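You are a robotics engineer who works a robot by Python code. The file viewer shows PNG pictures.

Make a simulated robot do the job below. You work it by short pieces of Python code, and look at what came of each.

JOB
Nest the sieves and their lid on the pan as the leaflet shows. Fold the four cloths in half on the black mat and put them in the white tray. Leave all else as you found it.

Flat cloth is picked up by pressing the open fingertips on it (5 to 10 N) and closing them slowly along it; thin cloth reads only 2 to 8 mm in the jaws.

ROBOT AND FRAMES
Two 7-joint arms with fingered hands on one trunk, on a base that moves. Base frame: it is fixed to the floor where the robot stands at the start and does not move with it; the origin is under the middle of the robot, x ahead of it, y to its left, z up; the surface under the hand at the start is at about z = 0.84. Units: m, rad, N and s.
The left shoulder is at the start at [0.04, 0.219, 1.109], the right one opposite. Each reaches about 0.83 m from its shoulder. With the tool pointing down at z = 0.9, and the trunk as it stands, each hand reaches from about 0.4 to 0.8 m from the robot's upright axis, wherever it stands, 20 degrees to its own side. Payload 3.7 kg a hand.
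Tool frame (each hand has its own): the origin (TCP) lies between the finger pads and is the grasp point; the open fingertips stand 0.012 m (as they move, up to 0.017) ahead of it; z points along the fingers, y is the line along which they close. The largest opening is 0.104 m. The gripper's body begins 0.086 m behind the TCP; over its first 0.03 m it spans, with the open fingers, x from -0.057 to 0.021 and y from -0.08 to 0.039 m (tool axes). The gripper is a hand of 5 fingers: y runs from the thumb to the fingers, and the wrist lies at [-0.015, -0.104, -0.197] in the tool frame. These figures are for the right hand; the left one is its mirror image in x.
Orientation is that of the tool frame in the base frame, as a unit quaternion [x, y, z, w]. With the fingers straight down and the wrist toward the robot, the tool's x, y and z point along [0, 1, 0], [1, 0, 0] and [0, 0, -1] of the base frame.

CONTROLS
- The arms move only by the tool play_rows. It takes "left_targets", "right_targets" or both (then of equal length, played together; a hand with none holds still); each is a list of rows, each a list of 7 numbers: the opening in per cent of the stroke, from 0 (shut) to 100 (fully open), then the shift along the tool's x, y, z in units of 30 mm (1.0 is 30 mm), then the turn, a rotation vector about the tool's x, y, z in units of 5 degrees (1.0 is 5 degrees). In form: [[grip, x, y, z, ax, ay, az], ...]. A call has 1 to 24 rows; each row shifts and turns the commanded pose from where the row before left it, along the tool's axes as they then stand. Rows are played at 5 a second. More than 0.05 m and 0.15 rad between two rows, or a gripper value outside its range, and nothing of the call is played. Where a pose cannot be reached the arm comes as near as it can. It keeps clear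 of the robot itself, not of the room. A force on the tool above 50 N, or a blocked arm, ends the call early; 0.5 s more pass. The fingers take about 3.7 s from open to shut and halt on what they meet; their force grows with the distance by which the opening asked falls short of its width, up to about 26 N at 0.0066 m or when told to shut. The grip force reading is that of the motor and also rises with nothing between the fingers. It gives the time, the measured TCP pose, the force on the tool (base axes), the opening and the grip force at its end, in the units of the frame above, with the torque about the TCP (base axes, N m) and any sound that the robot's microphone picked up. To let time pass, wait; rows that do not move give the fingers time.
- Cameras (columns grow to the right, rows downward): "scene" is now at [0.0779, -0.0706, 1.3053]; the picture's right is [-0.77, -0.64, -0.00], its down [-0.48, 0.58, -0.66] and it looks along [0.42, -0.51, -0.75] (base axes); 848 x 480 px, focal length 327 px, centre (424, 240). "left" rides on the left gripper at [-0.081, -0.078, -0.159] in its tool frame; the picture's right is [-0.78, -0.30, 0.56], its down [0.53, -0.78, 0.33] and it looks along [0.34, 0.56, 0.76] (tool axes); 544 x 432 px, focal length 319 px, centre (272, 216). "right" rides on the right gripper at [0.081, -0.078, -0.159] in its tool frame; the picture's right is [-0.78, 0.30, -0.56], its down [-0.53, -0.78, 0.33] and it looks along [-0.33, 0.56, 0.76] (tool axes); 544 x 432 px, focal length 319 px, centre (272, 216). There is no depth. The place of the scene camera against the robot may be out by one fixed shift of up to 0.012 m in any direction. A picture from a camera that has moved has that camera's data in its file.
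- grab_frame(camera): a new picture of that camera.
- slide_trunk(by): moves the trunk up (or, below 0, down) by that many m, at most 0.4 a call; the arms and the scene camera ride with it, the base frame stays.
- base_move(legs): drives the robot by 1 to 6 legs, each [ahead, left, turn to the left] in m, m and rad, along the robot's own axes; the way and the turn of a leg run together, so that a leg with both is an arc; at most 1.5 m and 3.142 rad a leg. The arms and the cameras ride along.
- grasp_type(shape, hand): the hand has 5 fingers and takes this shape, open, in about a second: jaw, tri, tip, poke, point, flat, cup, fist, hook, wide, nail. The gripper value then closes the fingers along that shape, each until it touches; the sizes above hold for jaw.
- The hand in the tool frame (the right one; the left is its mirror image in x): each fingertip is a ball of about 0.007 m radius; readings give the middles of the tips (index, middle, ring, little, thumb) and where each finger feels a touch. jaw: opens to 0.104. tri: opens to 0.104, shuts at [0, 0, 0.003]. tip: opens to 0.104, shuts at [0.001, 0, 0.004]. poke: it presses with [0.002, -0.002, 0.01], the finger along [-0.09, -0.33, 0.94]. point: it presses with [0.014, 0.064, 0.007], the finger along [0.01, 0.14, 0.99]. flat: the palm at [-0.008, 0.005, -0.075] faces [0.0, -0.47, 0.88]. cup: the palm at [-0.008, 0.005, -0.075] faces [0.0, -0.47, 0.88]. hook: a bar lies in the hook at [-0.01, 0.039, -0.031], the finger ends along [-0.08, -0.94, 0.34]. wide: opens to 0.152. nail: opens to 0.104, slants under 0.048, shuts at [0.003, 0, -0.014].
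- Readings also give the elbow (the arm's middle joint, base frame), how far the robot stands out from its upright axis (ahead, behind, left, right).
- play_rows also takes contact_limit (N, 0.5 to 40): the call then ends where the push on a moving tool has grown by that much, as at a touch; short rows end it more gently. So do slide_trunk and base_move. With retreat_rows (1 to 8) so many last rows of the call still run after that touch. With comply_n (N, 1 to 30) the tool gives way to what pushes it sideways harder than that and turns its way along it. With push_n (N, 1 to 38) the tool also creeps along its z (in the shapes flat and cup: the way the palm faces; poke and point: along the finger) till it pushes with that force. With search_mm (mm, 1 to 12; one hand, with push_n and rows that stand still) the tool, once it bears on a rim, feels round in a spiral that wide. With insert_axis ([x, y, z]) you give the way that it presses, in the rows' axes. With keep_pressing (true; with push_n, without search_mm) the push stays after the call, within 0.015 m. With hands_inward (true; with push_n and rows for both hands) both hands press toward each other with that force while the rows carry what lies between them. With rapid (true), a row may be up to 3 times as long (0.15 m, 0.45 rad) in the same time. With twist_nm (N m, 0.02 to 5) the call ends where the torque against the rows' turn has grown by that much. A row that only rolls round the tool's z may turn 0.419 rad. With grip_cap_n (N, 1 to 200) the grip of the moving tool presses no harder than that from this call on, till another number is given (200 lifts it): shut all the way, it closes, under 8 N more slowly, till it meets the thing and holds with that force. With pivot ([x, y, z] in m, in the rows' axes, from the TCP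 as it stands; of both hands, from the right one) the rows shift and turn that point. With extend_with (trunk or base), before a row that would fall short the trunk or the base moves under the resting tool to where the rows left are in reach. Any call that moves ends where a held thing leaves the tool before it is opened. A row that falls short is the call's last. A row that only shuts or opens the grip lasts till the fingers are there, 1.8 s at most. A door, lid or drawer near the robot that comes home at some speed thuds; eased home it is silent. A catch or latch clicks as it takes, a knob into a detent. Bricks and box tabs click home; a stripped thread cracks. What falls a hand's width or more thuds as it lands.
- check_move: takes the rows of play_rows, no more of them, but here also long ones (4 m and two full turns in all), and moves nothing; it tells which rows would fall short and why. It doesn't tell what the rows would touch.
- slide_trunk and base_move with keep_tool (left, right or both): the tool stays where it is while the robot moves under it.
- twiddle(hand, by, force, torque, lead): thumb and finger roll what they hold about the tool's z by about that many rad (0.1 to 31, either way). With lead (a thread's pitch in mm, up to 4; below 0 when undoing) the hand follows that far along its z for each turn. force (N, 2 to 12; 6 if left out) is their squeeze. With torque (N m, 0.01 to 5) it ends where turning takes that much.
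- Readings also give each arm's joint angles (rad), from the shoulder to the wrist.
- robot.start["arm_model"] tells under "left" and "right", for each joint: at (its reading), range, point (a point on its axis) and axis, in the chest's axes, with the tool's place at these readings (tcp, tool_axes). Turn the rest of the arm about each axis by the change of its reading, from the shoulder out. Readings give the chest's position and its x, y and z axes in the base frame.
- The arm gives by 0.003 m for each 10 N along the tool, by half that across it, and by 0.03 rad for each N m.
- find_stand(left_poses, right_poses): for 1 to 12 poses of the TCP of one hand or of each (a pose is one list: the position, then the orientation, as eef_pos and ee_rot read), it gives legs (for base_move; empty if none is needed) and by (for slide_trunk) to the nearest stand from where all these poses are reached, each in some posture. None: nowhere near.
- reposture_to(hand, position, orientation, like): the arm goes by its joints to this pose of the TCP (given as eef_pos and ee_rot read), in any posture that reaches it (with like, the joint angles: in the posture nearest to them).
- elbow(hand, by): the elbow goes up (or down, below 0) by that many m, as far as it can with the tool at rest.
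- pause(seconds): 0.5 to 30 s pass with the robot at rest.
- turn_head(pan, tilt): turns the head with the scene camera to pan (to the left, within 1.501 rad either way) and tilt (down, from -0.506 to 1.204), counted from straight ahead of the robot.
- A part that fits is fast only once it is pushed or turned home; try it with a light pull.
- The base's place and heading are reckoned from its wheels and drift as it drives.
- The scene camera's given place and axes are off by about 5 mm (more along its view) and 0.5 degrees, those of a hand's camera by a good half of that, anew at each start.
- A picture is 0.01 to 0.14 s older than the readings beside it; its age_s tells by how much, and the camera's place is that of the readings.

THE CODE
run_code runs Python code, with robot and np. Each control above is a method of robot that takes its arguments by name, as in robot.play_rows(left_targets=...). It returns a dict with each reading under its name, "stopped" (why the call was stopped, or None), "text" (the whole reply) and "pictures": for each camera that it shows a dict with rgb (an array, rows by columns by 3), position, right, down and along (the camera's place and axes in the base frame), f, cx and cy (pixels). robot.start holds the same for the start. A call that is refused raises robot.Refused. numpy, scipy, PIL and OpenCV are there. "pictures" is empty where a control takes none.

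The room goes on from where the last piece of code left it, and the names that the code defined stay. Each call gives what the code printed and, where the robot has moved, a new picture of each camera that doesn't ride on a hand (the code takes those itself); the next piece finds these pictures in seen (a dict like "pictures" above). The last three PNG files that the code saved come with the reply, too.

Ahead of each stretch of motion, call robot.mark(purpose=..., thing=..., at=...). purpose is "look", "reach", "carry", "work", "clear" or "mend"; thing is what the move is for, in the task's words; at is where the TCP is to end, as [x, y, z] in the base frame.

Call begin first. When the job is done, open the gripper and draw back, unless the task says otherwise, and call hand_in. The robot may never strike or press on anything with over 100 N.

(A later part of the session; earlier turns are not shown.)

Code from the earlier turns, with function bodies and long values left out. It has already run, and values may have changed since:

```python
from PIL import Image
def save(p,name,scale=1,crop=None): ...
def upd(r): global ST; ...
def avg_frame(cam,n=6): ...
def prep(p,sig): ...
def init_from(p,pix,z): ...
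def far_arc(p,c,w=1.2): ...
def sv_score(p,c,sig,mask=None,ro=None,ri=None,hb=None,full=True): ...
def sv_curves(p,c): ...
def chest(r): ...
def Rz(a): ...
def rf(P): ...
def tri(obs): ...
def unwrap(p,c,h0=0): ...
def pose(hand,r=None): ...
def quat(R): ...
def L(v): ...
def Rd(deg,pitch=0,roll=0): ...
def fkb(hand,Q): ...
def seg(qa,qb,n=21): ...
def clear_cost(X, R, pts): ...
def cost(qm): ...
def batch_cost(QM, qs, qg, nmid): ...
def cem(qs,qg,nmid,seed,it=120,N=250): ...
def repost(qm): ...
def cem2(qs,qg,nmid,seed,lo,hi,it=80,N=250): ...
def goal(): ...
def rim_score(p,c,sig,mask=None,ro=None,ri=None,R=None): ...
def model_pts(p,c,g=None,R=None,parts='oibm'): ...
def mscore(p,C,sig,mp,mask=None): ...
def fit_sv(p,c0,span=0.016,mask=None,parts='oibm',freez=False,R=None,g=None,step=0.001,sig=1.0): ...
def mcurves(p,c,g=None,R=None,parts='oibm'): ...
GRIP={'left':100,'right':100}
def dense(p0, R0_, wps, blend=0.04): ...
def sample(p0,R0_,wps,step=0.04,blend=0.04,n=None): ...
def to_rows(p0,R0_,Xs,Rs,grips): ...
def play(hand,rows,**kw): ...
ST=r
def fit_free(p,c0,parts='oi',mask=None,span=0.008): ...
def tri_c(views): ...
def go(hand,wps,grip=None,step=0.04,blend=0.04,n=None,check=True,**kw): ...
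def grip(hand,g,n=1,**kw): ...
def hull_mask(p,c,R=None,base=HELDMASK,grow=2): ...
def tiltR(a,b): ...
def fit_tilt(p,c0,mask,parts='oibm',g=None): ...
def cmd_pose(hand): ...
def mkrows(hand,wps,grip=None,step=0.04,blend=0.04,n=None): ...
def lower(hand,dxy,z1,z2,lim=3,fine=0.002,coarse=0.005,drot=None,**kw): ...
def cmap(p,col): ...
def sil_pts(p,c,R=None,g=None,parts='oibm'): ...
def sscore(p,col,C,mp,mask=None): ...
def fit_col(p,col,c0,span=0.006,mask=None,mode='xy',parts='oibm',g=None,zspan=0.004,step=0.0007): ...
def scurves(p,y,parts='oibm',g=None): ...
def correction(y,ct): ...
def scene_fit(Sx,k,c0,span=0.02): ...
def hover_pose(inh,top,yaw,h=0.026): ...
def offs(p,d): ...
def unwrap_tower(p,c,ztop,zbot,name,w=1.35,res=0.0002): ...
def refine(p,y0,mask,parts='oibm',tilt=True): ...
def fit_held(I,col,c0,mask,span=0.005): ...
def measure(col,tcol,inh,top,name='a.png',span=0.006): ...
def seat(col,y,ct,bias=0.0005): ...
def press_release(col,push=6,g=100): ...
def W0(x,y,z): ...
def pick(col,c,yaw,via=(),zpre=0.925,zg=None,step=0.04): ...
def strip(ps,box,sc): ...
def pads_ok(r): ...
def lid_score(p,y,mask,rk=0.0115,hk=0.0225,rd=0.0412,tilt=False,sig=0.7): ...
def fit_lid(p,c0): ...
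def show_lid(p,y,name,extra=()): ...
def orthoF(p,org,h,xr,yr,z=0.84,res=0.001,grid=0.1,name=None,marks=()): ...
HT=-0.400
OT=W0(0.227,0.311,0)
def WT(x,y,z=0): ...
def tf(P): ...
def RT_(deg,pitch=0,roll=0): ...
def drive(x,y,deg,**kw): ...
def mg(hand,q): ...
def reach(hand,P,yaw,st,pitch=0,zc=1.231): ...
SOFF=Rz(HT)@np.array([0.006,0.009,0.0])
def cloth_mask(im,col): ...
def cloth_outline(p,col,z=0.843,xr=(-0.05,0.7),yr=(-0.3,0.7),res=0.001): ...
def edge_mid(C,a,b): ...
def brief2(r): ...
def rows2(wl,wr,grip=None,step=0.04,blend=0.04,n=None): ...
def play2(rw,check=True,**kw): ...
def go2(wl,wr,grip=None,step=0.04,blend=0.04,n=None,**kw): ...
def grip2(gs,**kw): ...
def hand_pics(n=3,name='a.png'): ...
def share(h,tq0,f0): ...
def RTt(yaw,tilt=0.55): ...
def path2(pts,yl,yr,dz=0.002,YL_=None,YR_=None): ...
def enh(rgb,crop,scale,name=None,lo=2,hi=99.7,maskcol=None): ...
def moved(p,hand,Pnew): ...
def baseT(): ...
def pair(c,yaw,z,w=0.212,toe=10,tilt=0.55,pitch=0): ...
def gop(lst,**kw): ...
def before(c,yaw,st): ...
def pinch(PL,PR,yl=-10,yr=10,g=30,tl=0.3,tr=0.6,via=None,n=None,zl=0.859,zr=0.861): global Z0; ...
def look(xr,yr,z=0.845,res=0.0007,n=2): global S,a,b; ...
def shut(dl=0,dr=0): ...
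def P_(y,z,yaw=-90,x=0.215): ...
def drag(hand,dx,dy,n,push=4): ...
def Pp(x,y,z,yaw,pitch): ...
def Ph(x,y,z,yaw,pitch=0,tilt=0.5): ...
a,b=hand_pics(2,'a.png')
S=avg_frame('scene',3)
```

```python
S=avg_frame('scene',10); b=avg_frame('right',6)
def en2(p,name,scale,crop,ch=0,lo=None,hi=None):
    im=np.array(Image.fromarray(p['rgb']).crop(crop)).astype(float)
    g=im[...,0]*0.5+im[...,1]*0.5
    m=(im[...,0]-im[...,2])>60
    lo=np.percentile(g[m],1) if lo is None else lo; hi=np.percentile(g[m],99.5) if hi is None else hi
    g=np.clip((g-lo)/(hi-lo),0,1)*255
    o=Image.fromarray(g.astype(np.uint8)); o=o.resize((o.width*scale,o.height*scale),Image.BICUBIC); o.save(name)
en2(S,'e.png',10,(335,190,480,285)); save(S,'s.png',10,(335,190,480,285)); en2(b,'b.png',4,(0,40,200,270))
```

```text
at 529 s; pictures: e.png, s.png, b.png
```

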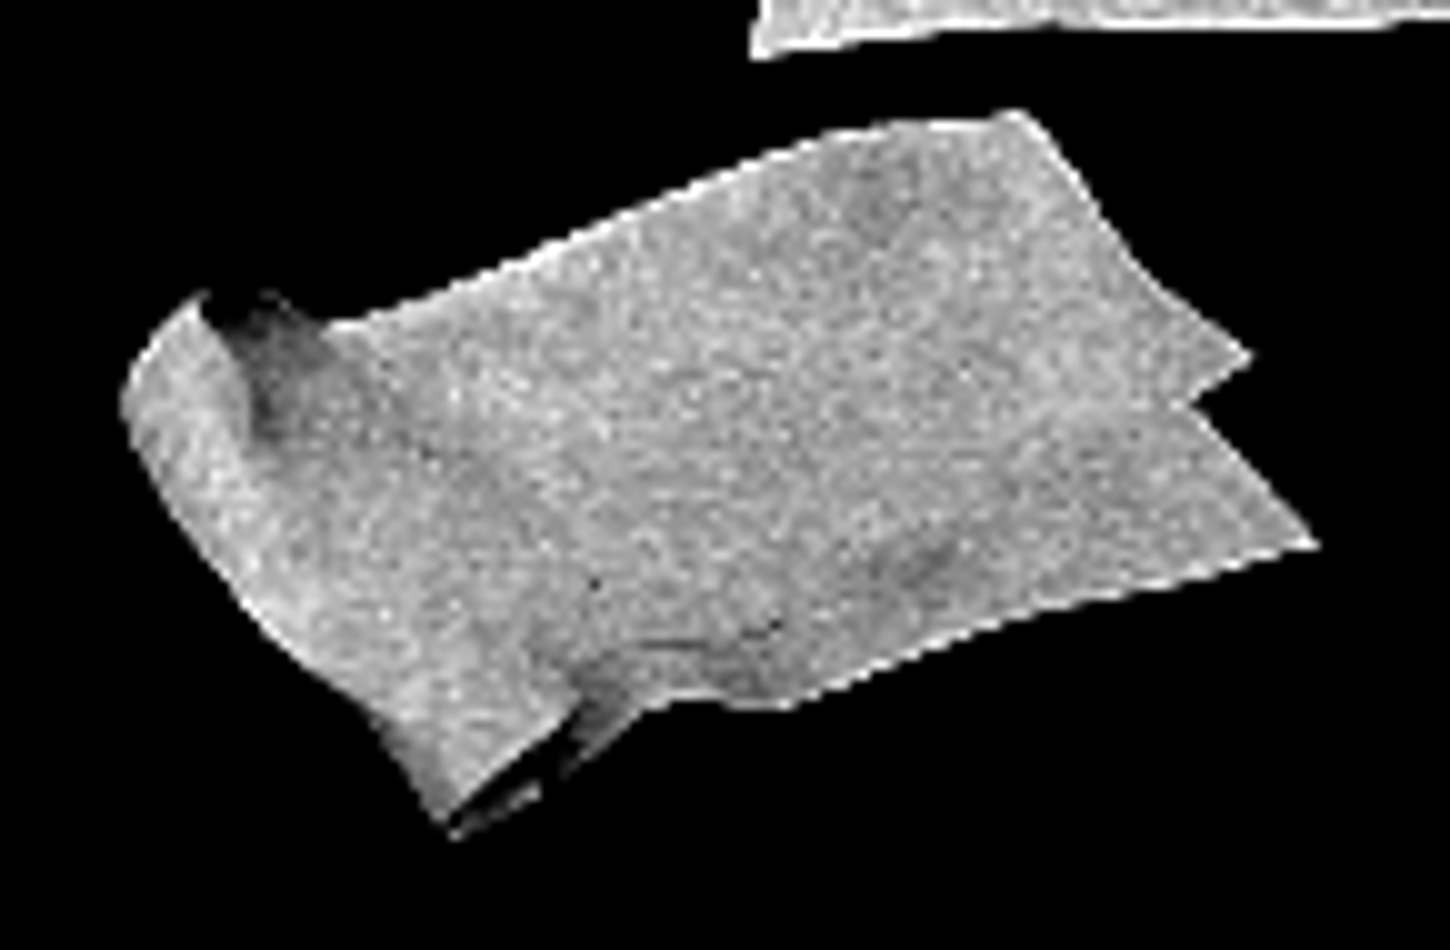

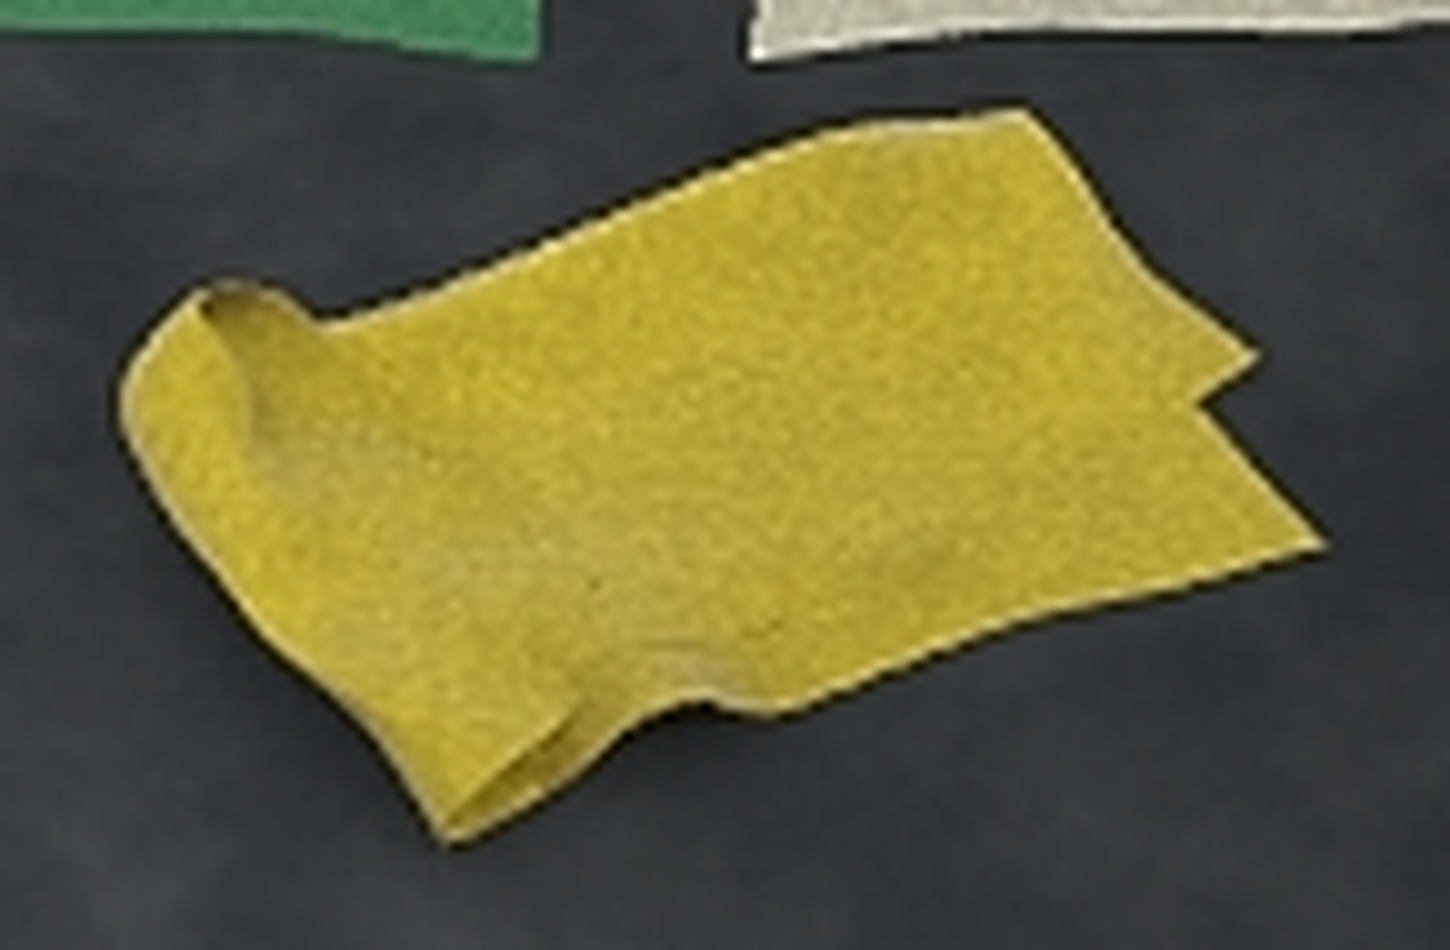

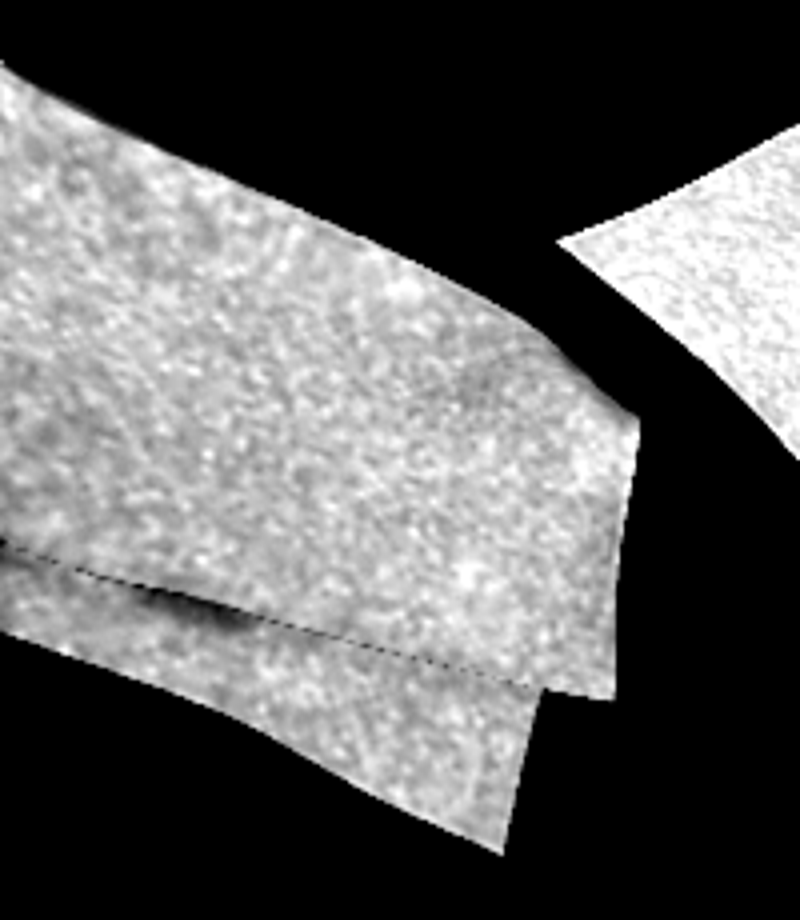

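```python
robot.mark(purpose='mend',thing='yellow cloth',at=list(map(float,WT(0.13,0.43,0.95))))
r=go('left',[Ph(0.13,0.43,0.95,-25)],n=8)
look((0.0,0.36),(0.1,0.5),res=0.0007,n=5)
save(a,'b.png',3)
```

```text
t 531.4 stop None | pos [0.4031, 0.2825, 0.9497] F [0.3, 0.1, 0.6] T [0.03, 0.07, -0.03] open 0.0406 ff 0.1
at 531 s; pictures: scene, a.png, o.png, b.png
```

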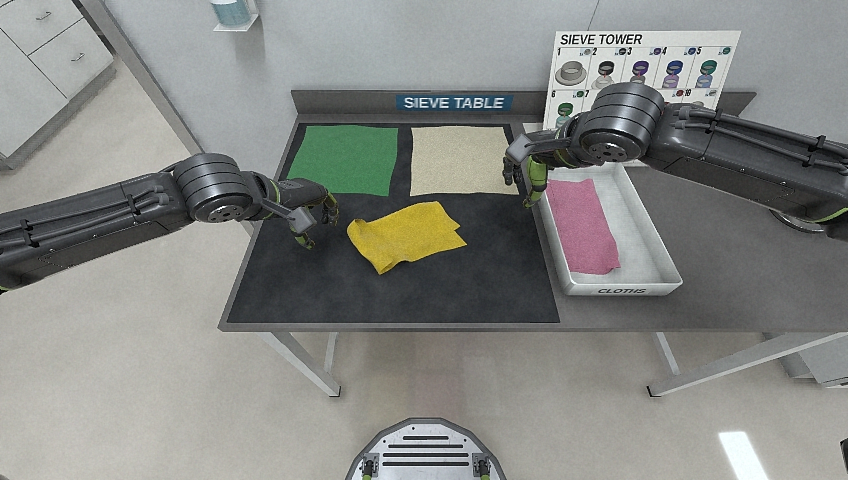

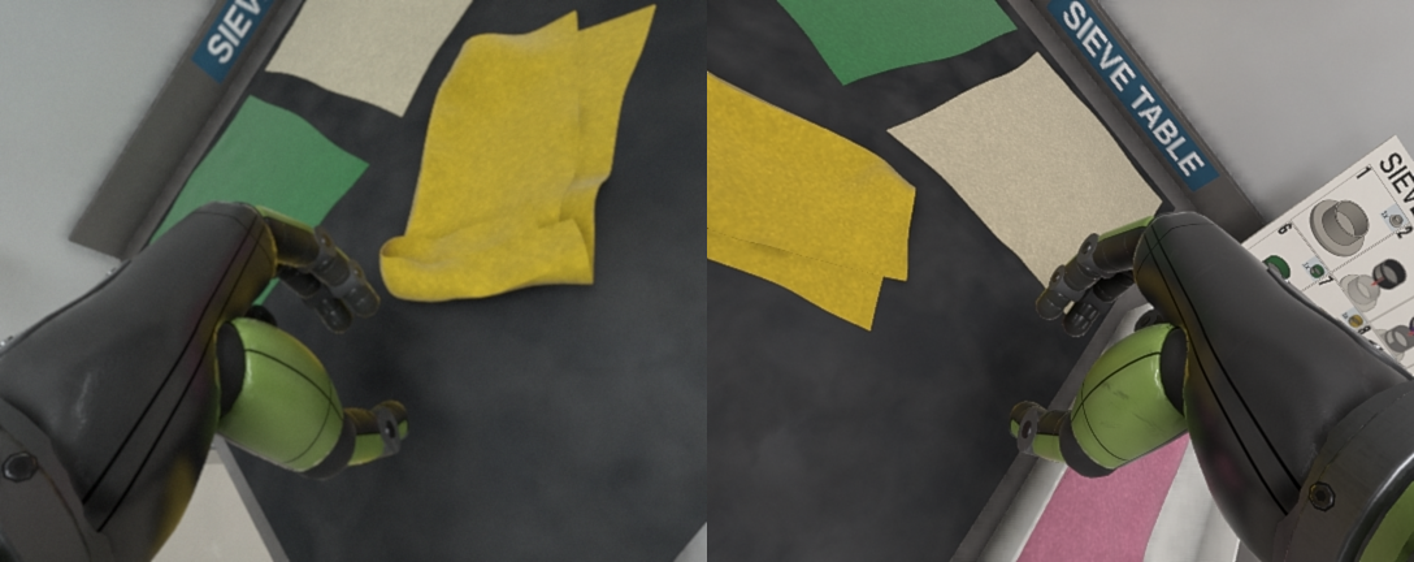

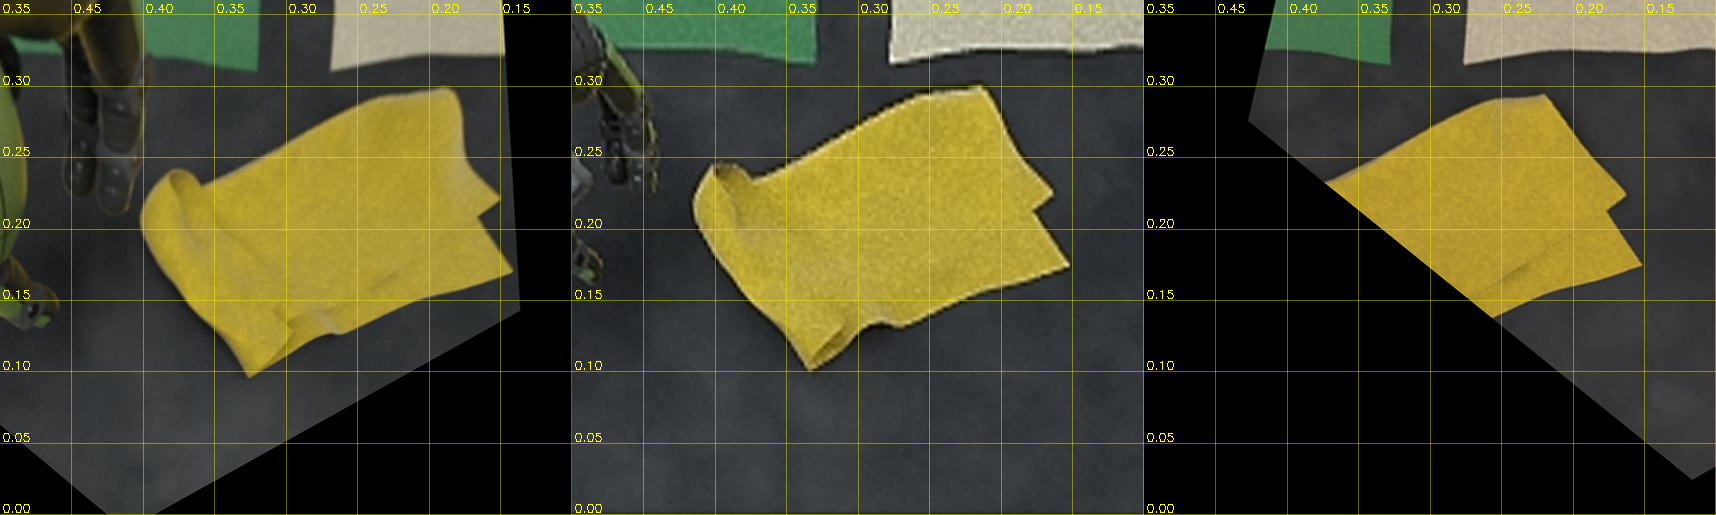

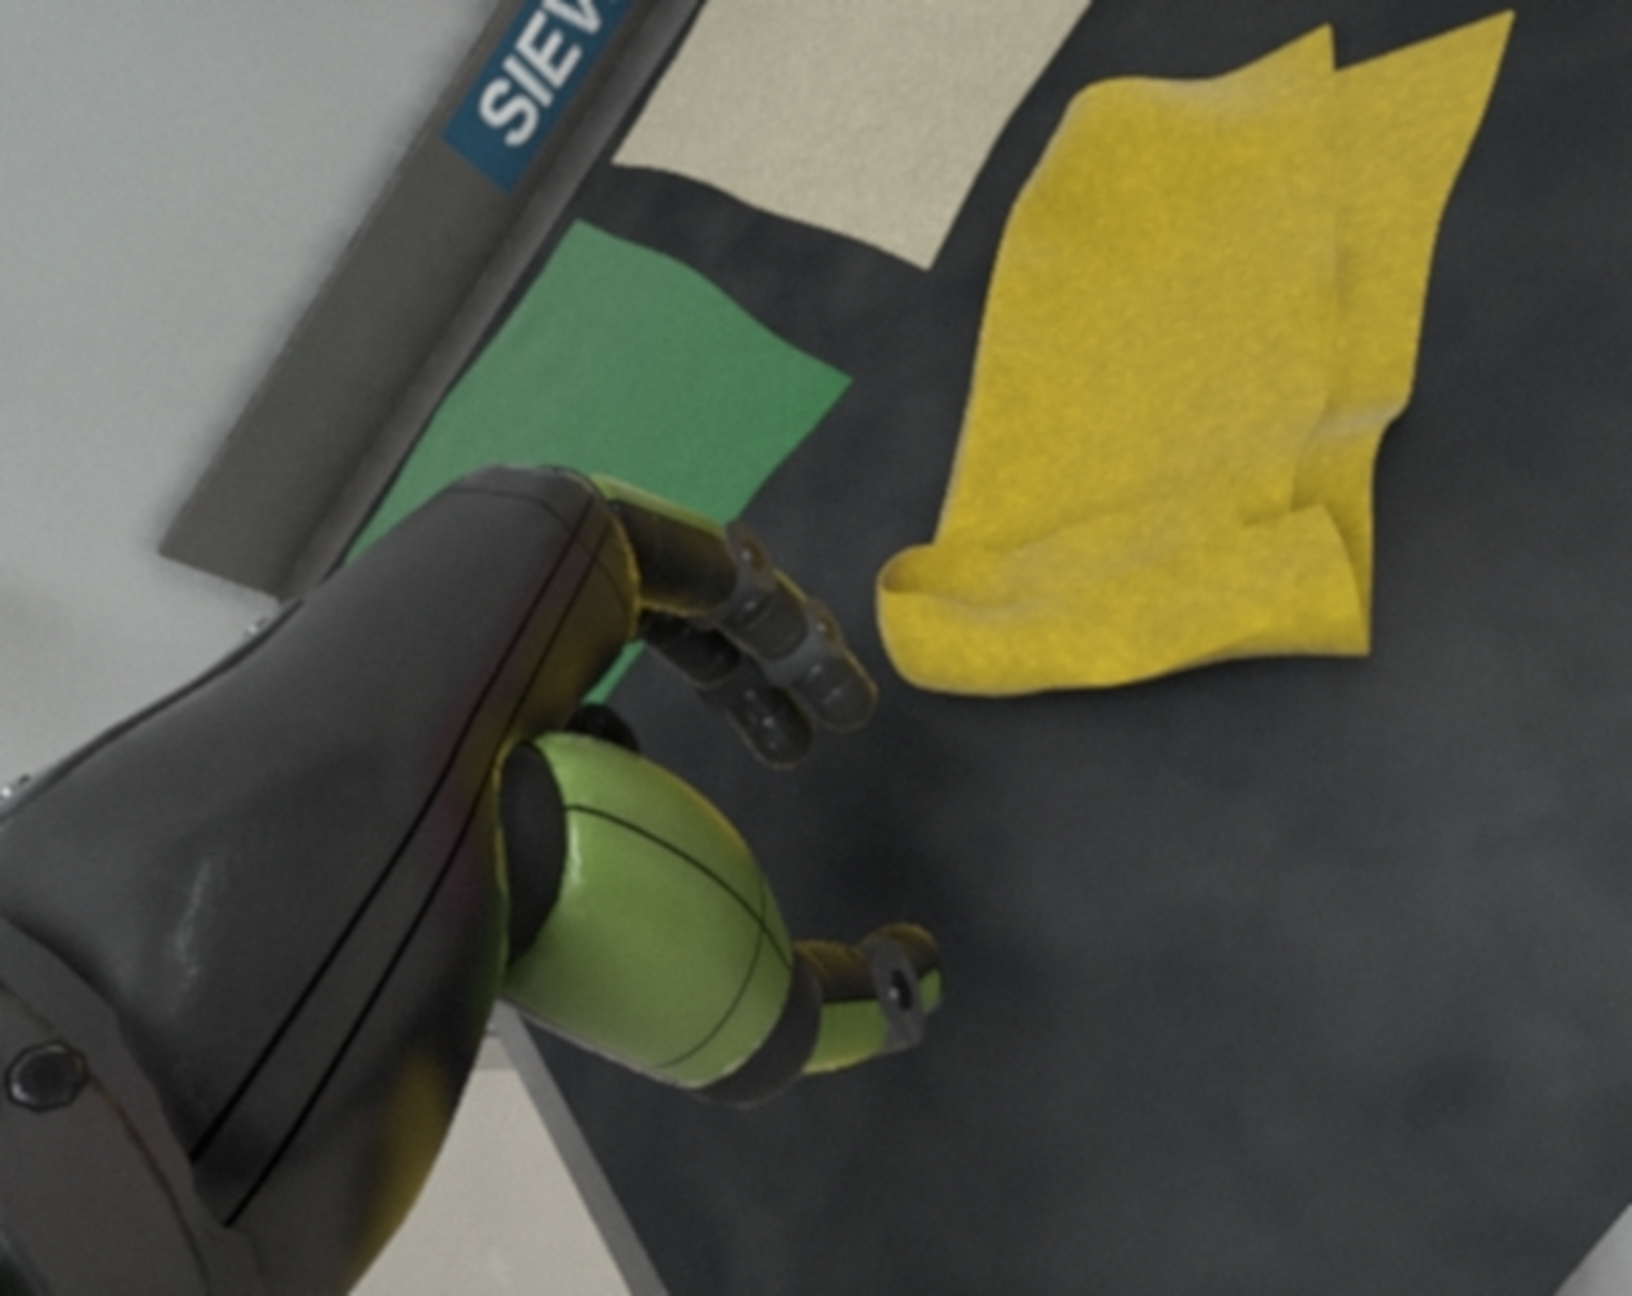

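```python
a=avg_frame('left',12)
enh(a['rgb'],(280,0,520,245),5,'e.png')
So=offs(S,SOFF)
def T3(l):
    r=tri(l); 
    return r
# A, B, C
print('A',T3([(a,1328/3,25/3),(b,(907-707)/1.3,280/1.3),(So,335+125.8,190+35.5)]))
print('B',T3([(a,1513/3,12/3),(b,(871-707)/1.3,330/1.3),(So,335+132.7,190+54.5)]))
print('C',T3([(a,1368/3,653/3),(So,335+45.0,190+84.5)]))
```

```text
A [0.37898695 0.00259372 0.85847806]
B [0.3313899  0.01066632 0.85464292]
C [0.32950082 0.20616538 0.86417865]
at 531 s; pictures: e.png
```

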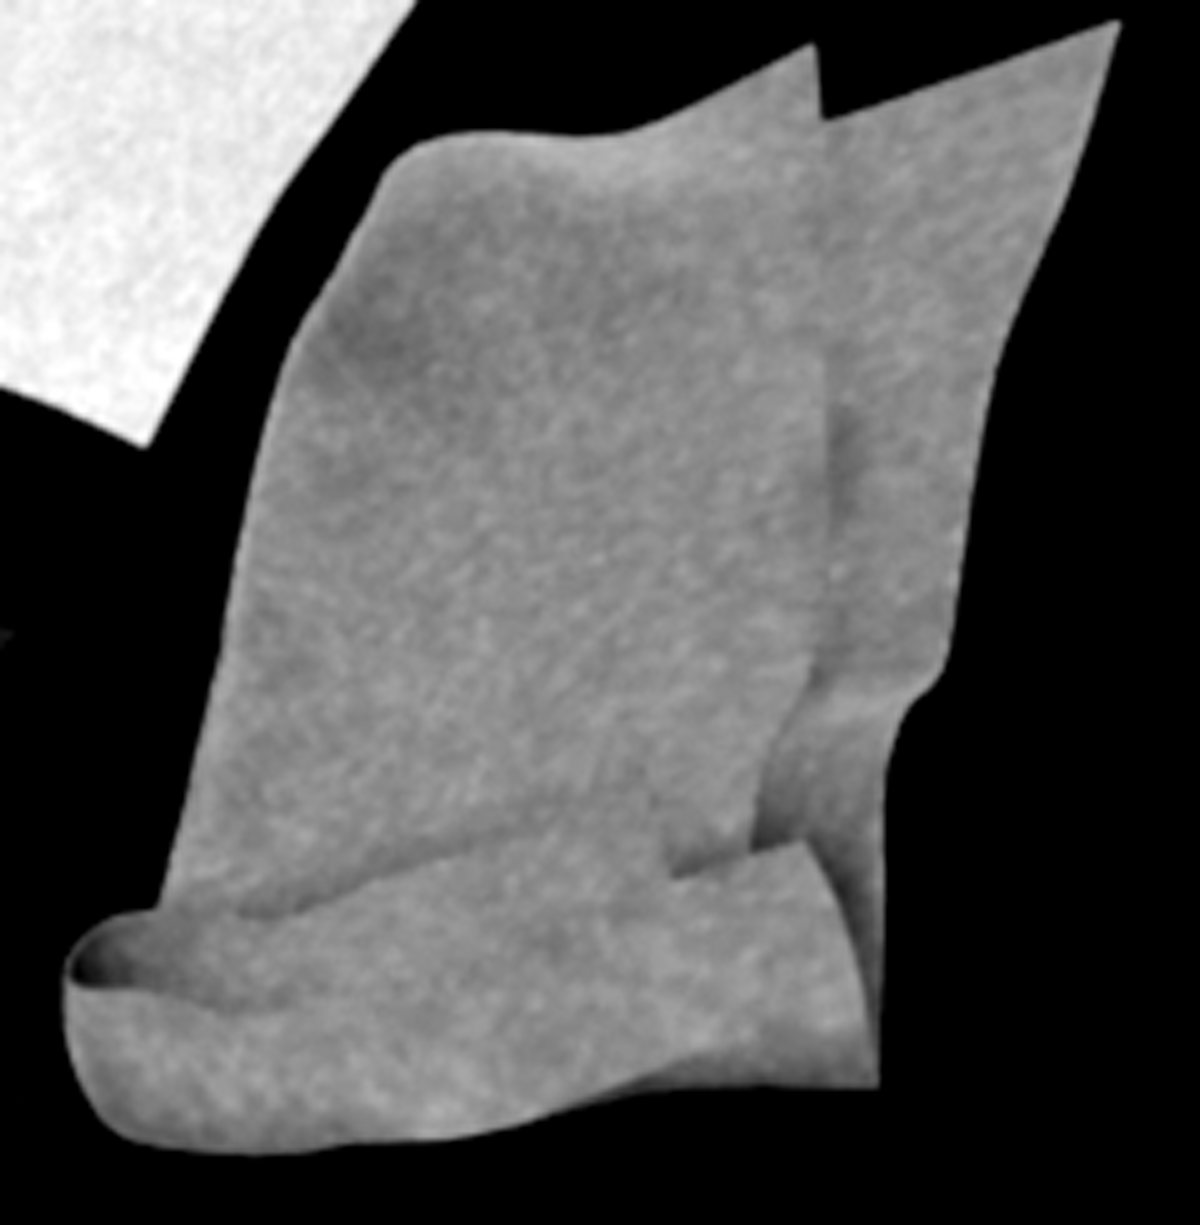

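```python
def chk(wl,wr,**kw):
    rw=rows2(wl,wr,**kw); c=robot.check_move(left_targets=rw['left'][:24],right_targets=rw['right'][:24]); print(len(rw['left']),c['text'][:900]); return rw
rw=chk([Ph(0.105,0.335,0.91,-55)],[Ph(0.172,0.185,0.915,105)])
print(ST['right_joints'] if 'right_joints' in ST else [k for k in ST if 'joint' in k])
```

```text
16 every row is in reach
left fingertips at the last pose, as now bent (base frame): [[0.342, 0.177, 0.906], [0.358, 0.179, 0.906], [0.368, 0.217, 0.965], [0.378, 0.22, 0.972], [0.339, 0.233, 0.907]]
right fingertips at the last pose, as now bent (base frame): [[0.342, 0.069, 0.911], [0.36, 0.067, 0.911], [0.371, 0.03, 0.97], [0.383, 0.027, 0.977], [0.344, 0.011, 0.912]]
['left_joint angles', 'right_joint angles', "left joints allow a turn about the tool's z of"]
at 531 s; pictures: scene
```

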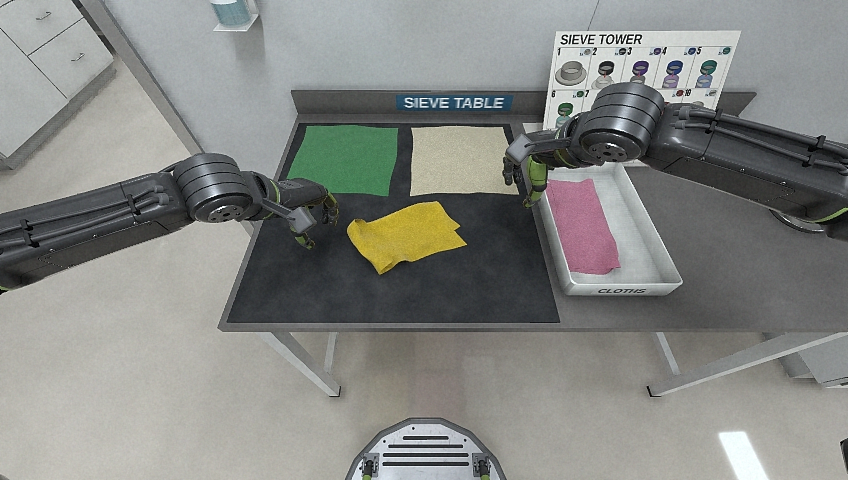

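```python
for zz,xx in ((1.14,0.27),(1.14,0.15),(0.98,0.14),(0.87,0.04),(0.87,0.28)):
    chk([Ph(xx,0.34,zz,-75)],[Ph(xx,0.16,zz,88)],n=20)
robot.mark(purpose='mend',thing='yellow cloth',at=list(map(float,WT(0.172,0.19,0.861))))
r=go2([Ph(0.105,0.335,0.91,-55)],[Ph(0.172,0.185,0.915,105)],n=14)
look((0.05,0.30),(0.12,0.42),z=0.847,res=0.0005,n=5)
```

```text
20 every row is in reach
left fingertips at the last pose, as now bent (base frame): [[0.486, 0.12, 1.135], [0.503, 0.117, 1.135], [0.524, 0.148, 1.194], [0.535, 0.148, 1.201], [0.503, 0.174, 1.136]]
right fingertips at the last pose, as now bent (base frame): [[0.432, 0.008, 1.135], [0.448, 0.001, 1.135], [0.448, -0.037, 1.194], [0.458, -0.044, 1.201], [0.416, -0.047, 1.137]]
20 every row is in reach
left fingertips at the last pose, as now bent (base frame): [[0.375, 0.166, 1.135], [0.392, 0.163, 1.135], [0.414, 0.195, 1.195], [0.425, 0.194, 1.202], [0.392, 0.221, 1.137]]
right fingertips at the last pose, as now bent (base frame): [[0.321, 0.055, 1.136], [0.338, 0.048, 1.136], [0.338, 0.01, 1.195], [0.348, 0.003, 1.202], [0.306, 0.0, 1.137]]
20 every row is in reach
left fingertips at the last pose, as now bent (base frame): [[0.366, 0.17, 0.975], [0.383, 0.167, 0.975], [0.405, 0.199, 1.035], [0.416, 0.198, 1.042], [0.383, 0.224, 0.977]]
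right fingertips at the last pose, as now bent (base frame): [[0.312, 0.059, 0.975], [0.328, 0.051, 0.975], [0.328, 0.013, 1.035], [0.339, 0.006, 1.042], [0.296, 0.003, 0.977]]
20 every row is in reach
left fingertips at the last pose, as now bent (base frame): [[0.274, 0.209, 0.866], [0.291, 0.206, 0.866], [0.312, 0.238, 0.925], [0.323, 0.237, 0.932], [0.291, 0.263, 0.868]]
right fingertips at the last pose, as now bent (base frame): [[0.22, 0.098, 0.866], [0.236, 0.09, 0.866], [0.236, 0.052, 0.925], [0.246, 0.045, 0.932], [0.204, 0.042, 0.867]]
20 every row is in reach
left fingertips at the last pose, as now bent (base frame): [[0.495, 0.116, 0.865], [0.512, 0.112, 0.865], [0.534, 0.144, 0.925], [0.545, 0.144, 0.932], [0.512, 0.17, 0.867]]
right fingertips at the last pose, as now bent (base frame): [[0.441, 0.005, 0.865], [0.457, -0.003, 0.865], [0.457, -0.041, 0.924], [0.467, -0.048, 0.931], [0.425, -0.051, 0.866]]
t 534.6 stop None
   left T-pos [0.1052 0.3352 0.9099] F [0.5, 0.1, 0.9] open 0.0406 ff 0.1 touch None
   right T-pos [0.1727 0.1842 0.9149] F [-0.8, 0.9, 0.7] open 0.0415 ff 0.1 touch None
at 535 s; pictures: scene, a.png, o.png
```

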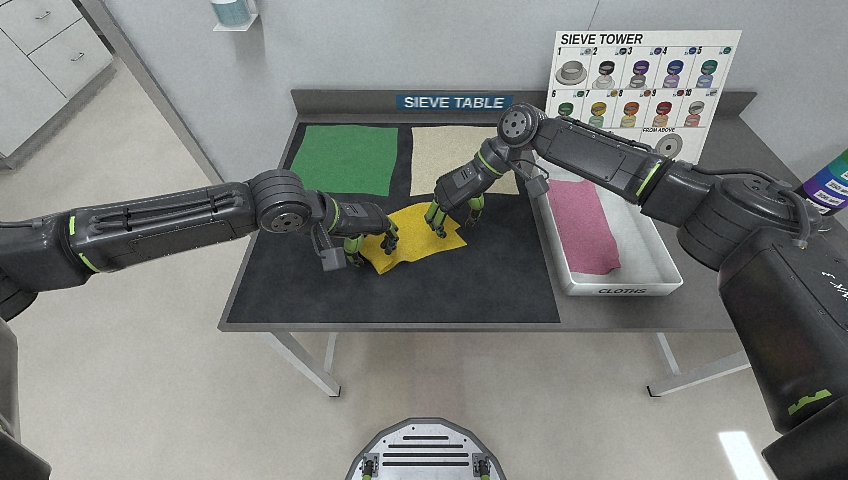

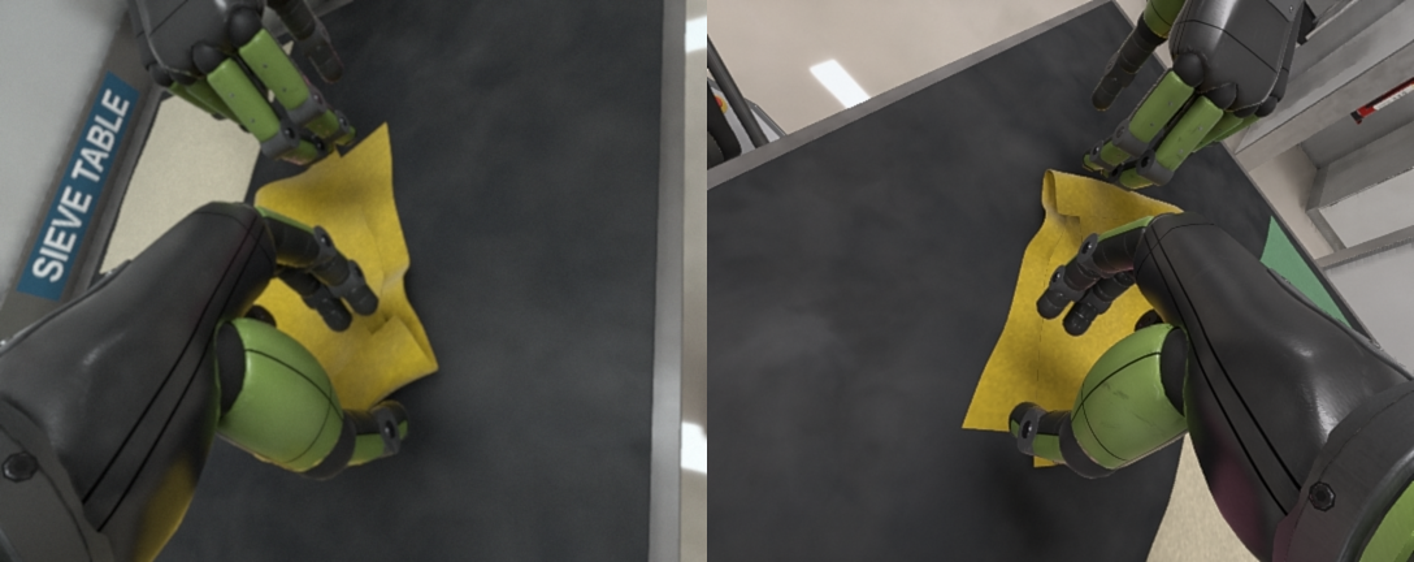

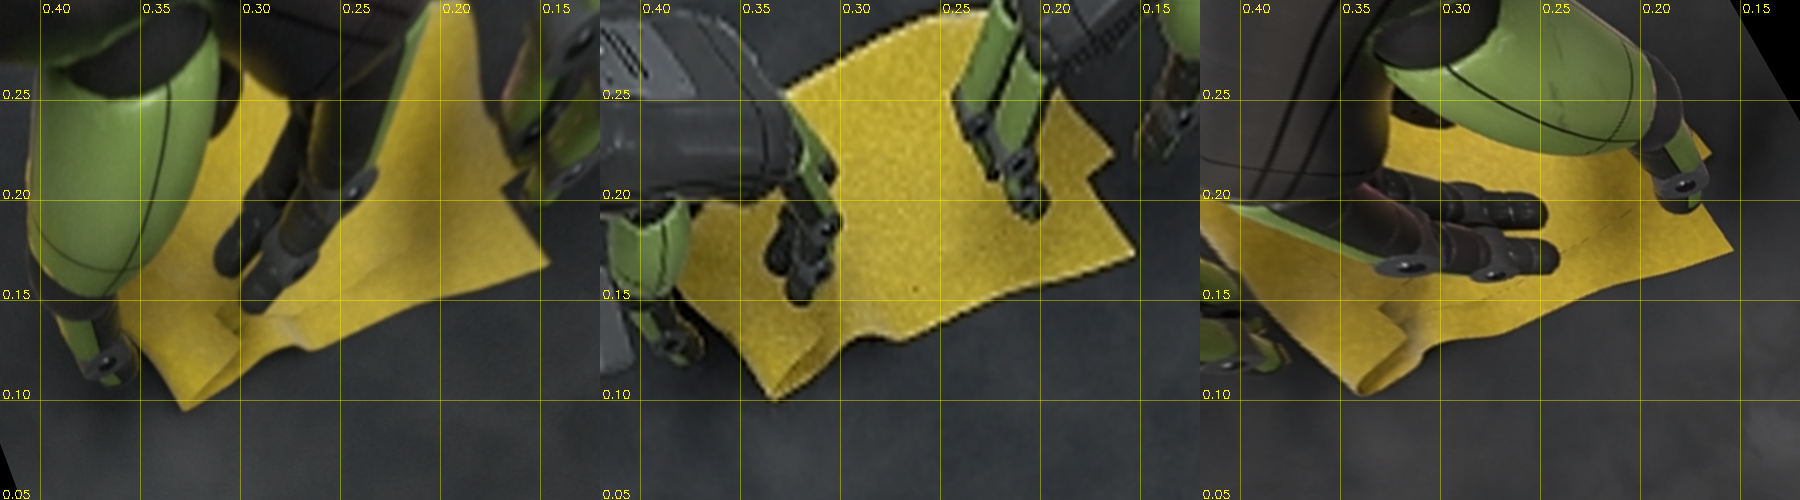

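```python
a=avg_frame('left',10); b=avg_frame('right',6)
e1=enh(a['rgb'],(250,200,350,320),7); e2=enh(b['rgb'],(230,115,330,235),7)
Image.fromarray(np.hstack([e1,e2])).save('e.png')
def tips_T(h,x,y,yaw,g=None):
    ft=np.array(ST[h+'_fingertips'])[[0,1,4]]; P,R=Ph(x,y,0.86,yaw)
    return [tf(P+R@f)[:2] for f in ft]
mL=tips_T('left',0.108,0.325,-55); mR=tips_T('right',0.171,0.194,105)
oa=orthoF(a,OT,HT,(0.06,0.20),(0.25,0.39),z=0.85,res=0.0002,grid=0.02,marks=mL)
ob=orthoF(b,OT,HT,(0.11,0.25),(0.13,0.27),z=0.847,res=0.0002,grid=0.02,marks=mR)
Image.fromarray(np.hstack([oa,ob])).save('o.png'); print(mL,mR)
```

```text
[array([0.11679817, 0.29726692]), array([0.13056866, 0.30654184]), array([0.09087323, 0.34893653])] [array([0.15604371, 0.21852164]), array([0.17240417, 0.22353288]), array([0.17804823, 0.16615017])]
at 535 s; pictures: e.png, o.png
```

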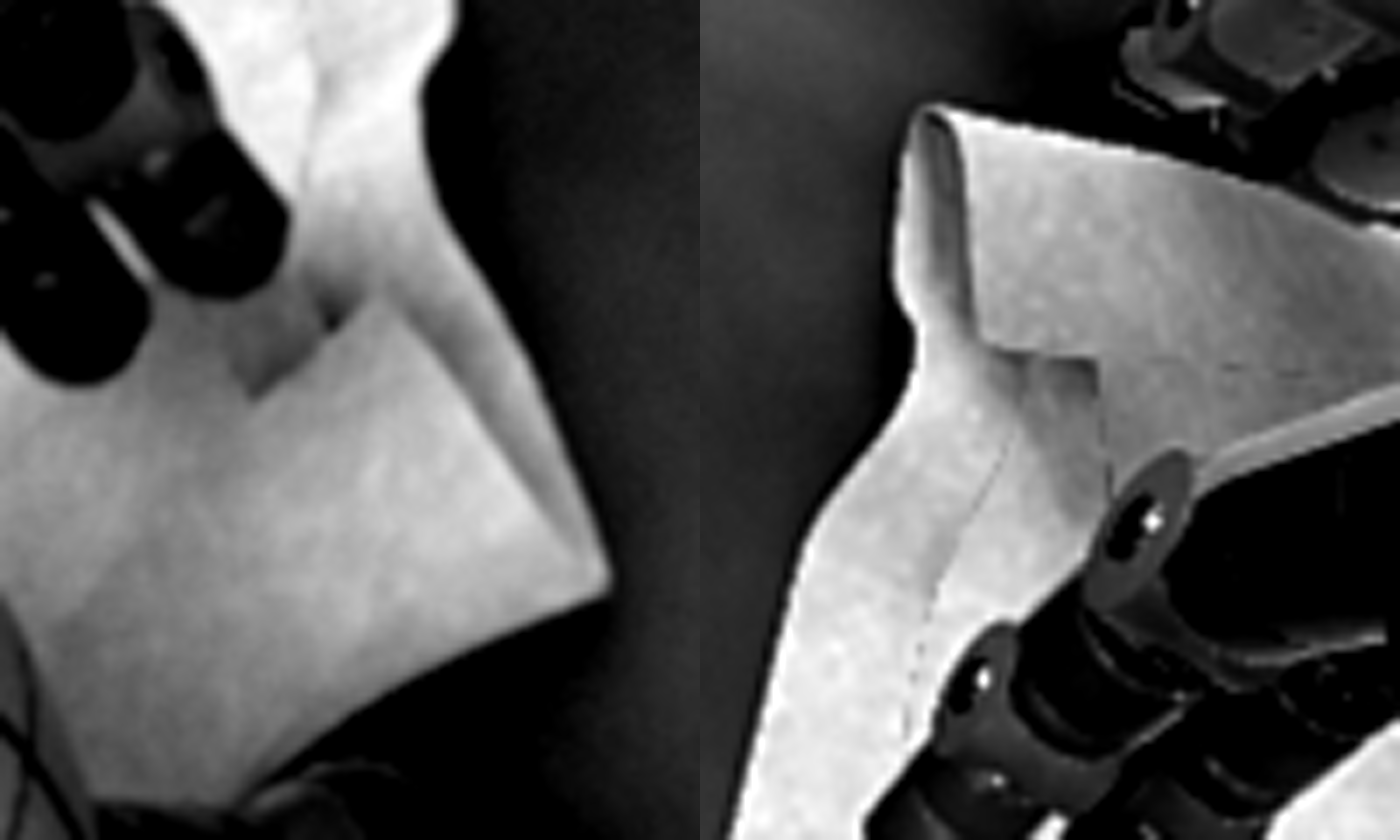

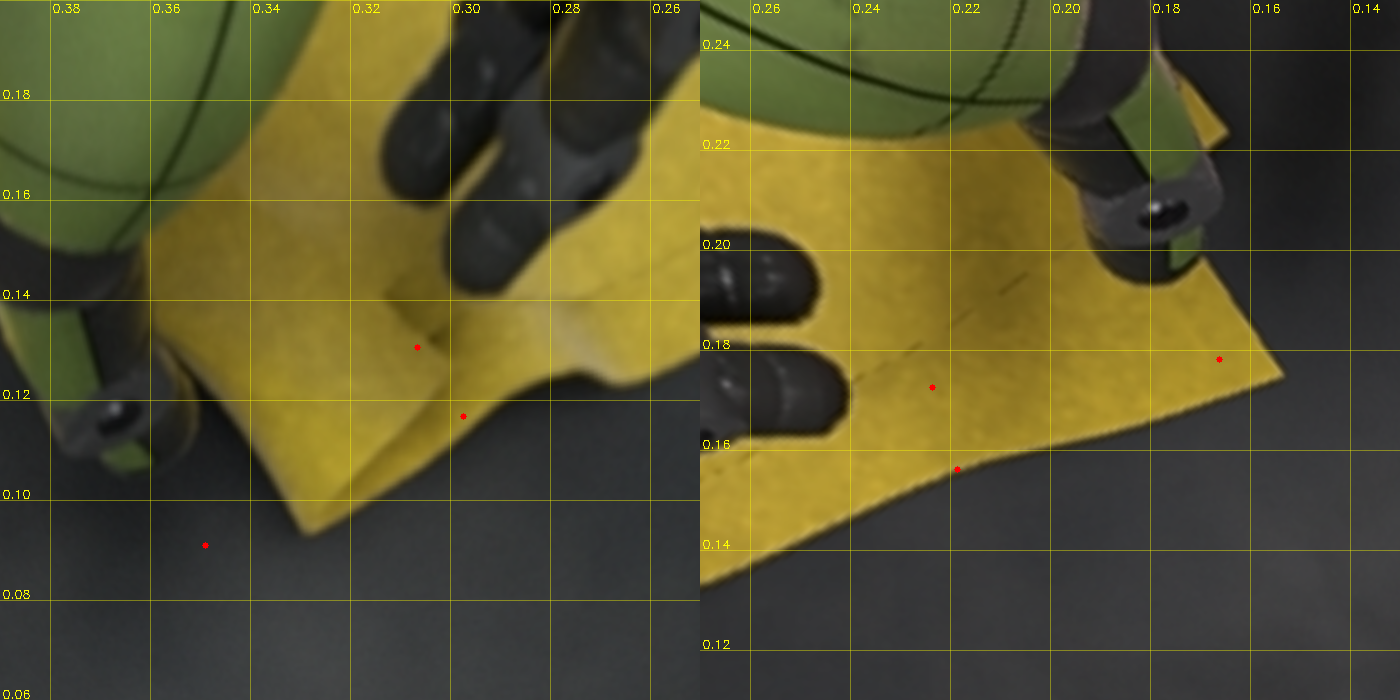

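```python
r=go2([Ph(0.1035,0.333,0.88,-55,0,0.8),Ph(0.1035,0.333,0.861,-55,0,0.8)],[Ph(0.174,0.194,0.885,105,0,0.6),Ph(0.174,0.194,0.861,105,0,0.6)],n=5,blend=0.012)
Z0={h:(np.array(ST[h+'_wrist_torque']),np.array(ST[h+'_contact_force'])) for h in ('left','right')}
a,b=hand_pics(5,'a.png')
Image.fromarray(np.hstack([np.array(Image.fromarray(a['rgb']).crop((200,160,380,400)).resize((720,960),Image.BICUBIC)),np.array(Image.fromarray(b['rgb']).crop((170,160,350,400)).resize((720,960),Image.BICUBIC))])).save('e.png')
```

```text
t 535.9 stop None
   left T-pos [0.1036 0.3329 0.8612] F [0.4, 0.0, 1.0] open 0.0406 ff 0.0 touch None
   right T-pos [0.1747 0.1936 0.8605] F [-0.8, 1.0, 0.8] open 0.0415 ff 0.0 touch None
at 536 s; pictures: scene, a.png, e.png
```

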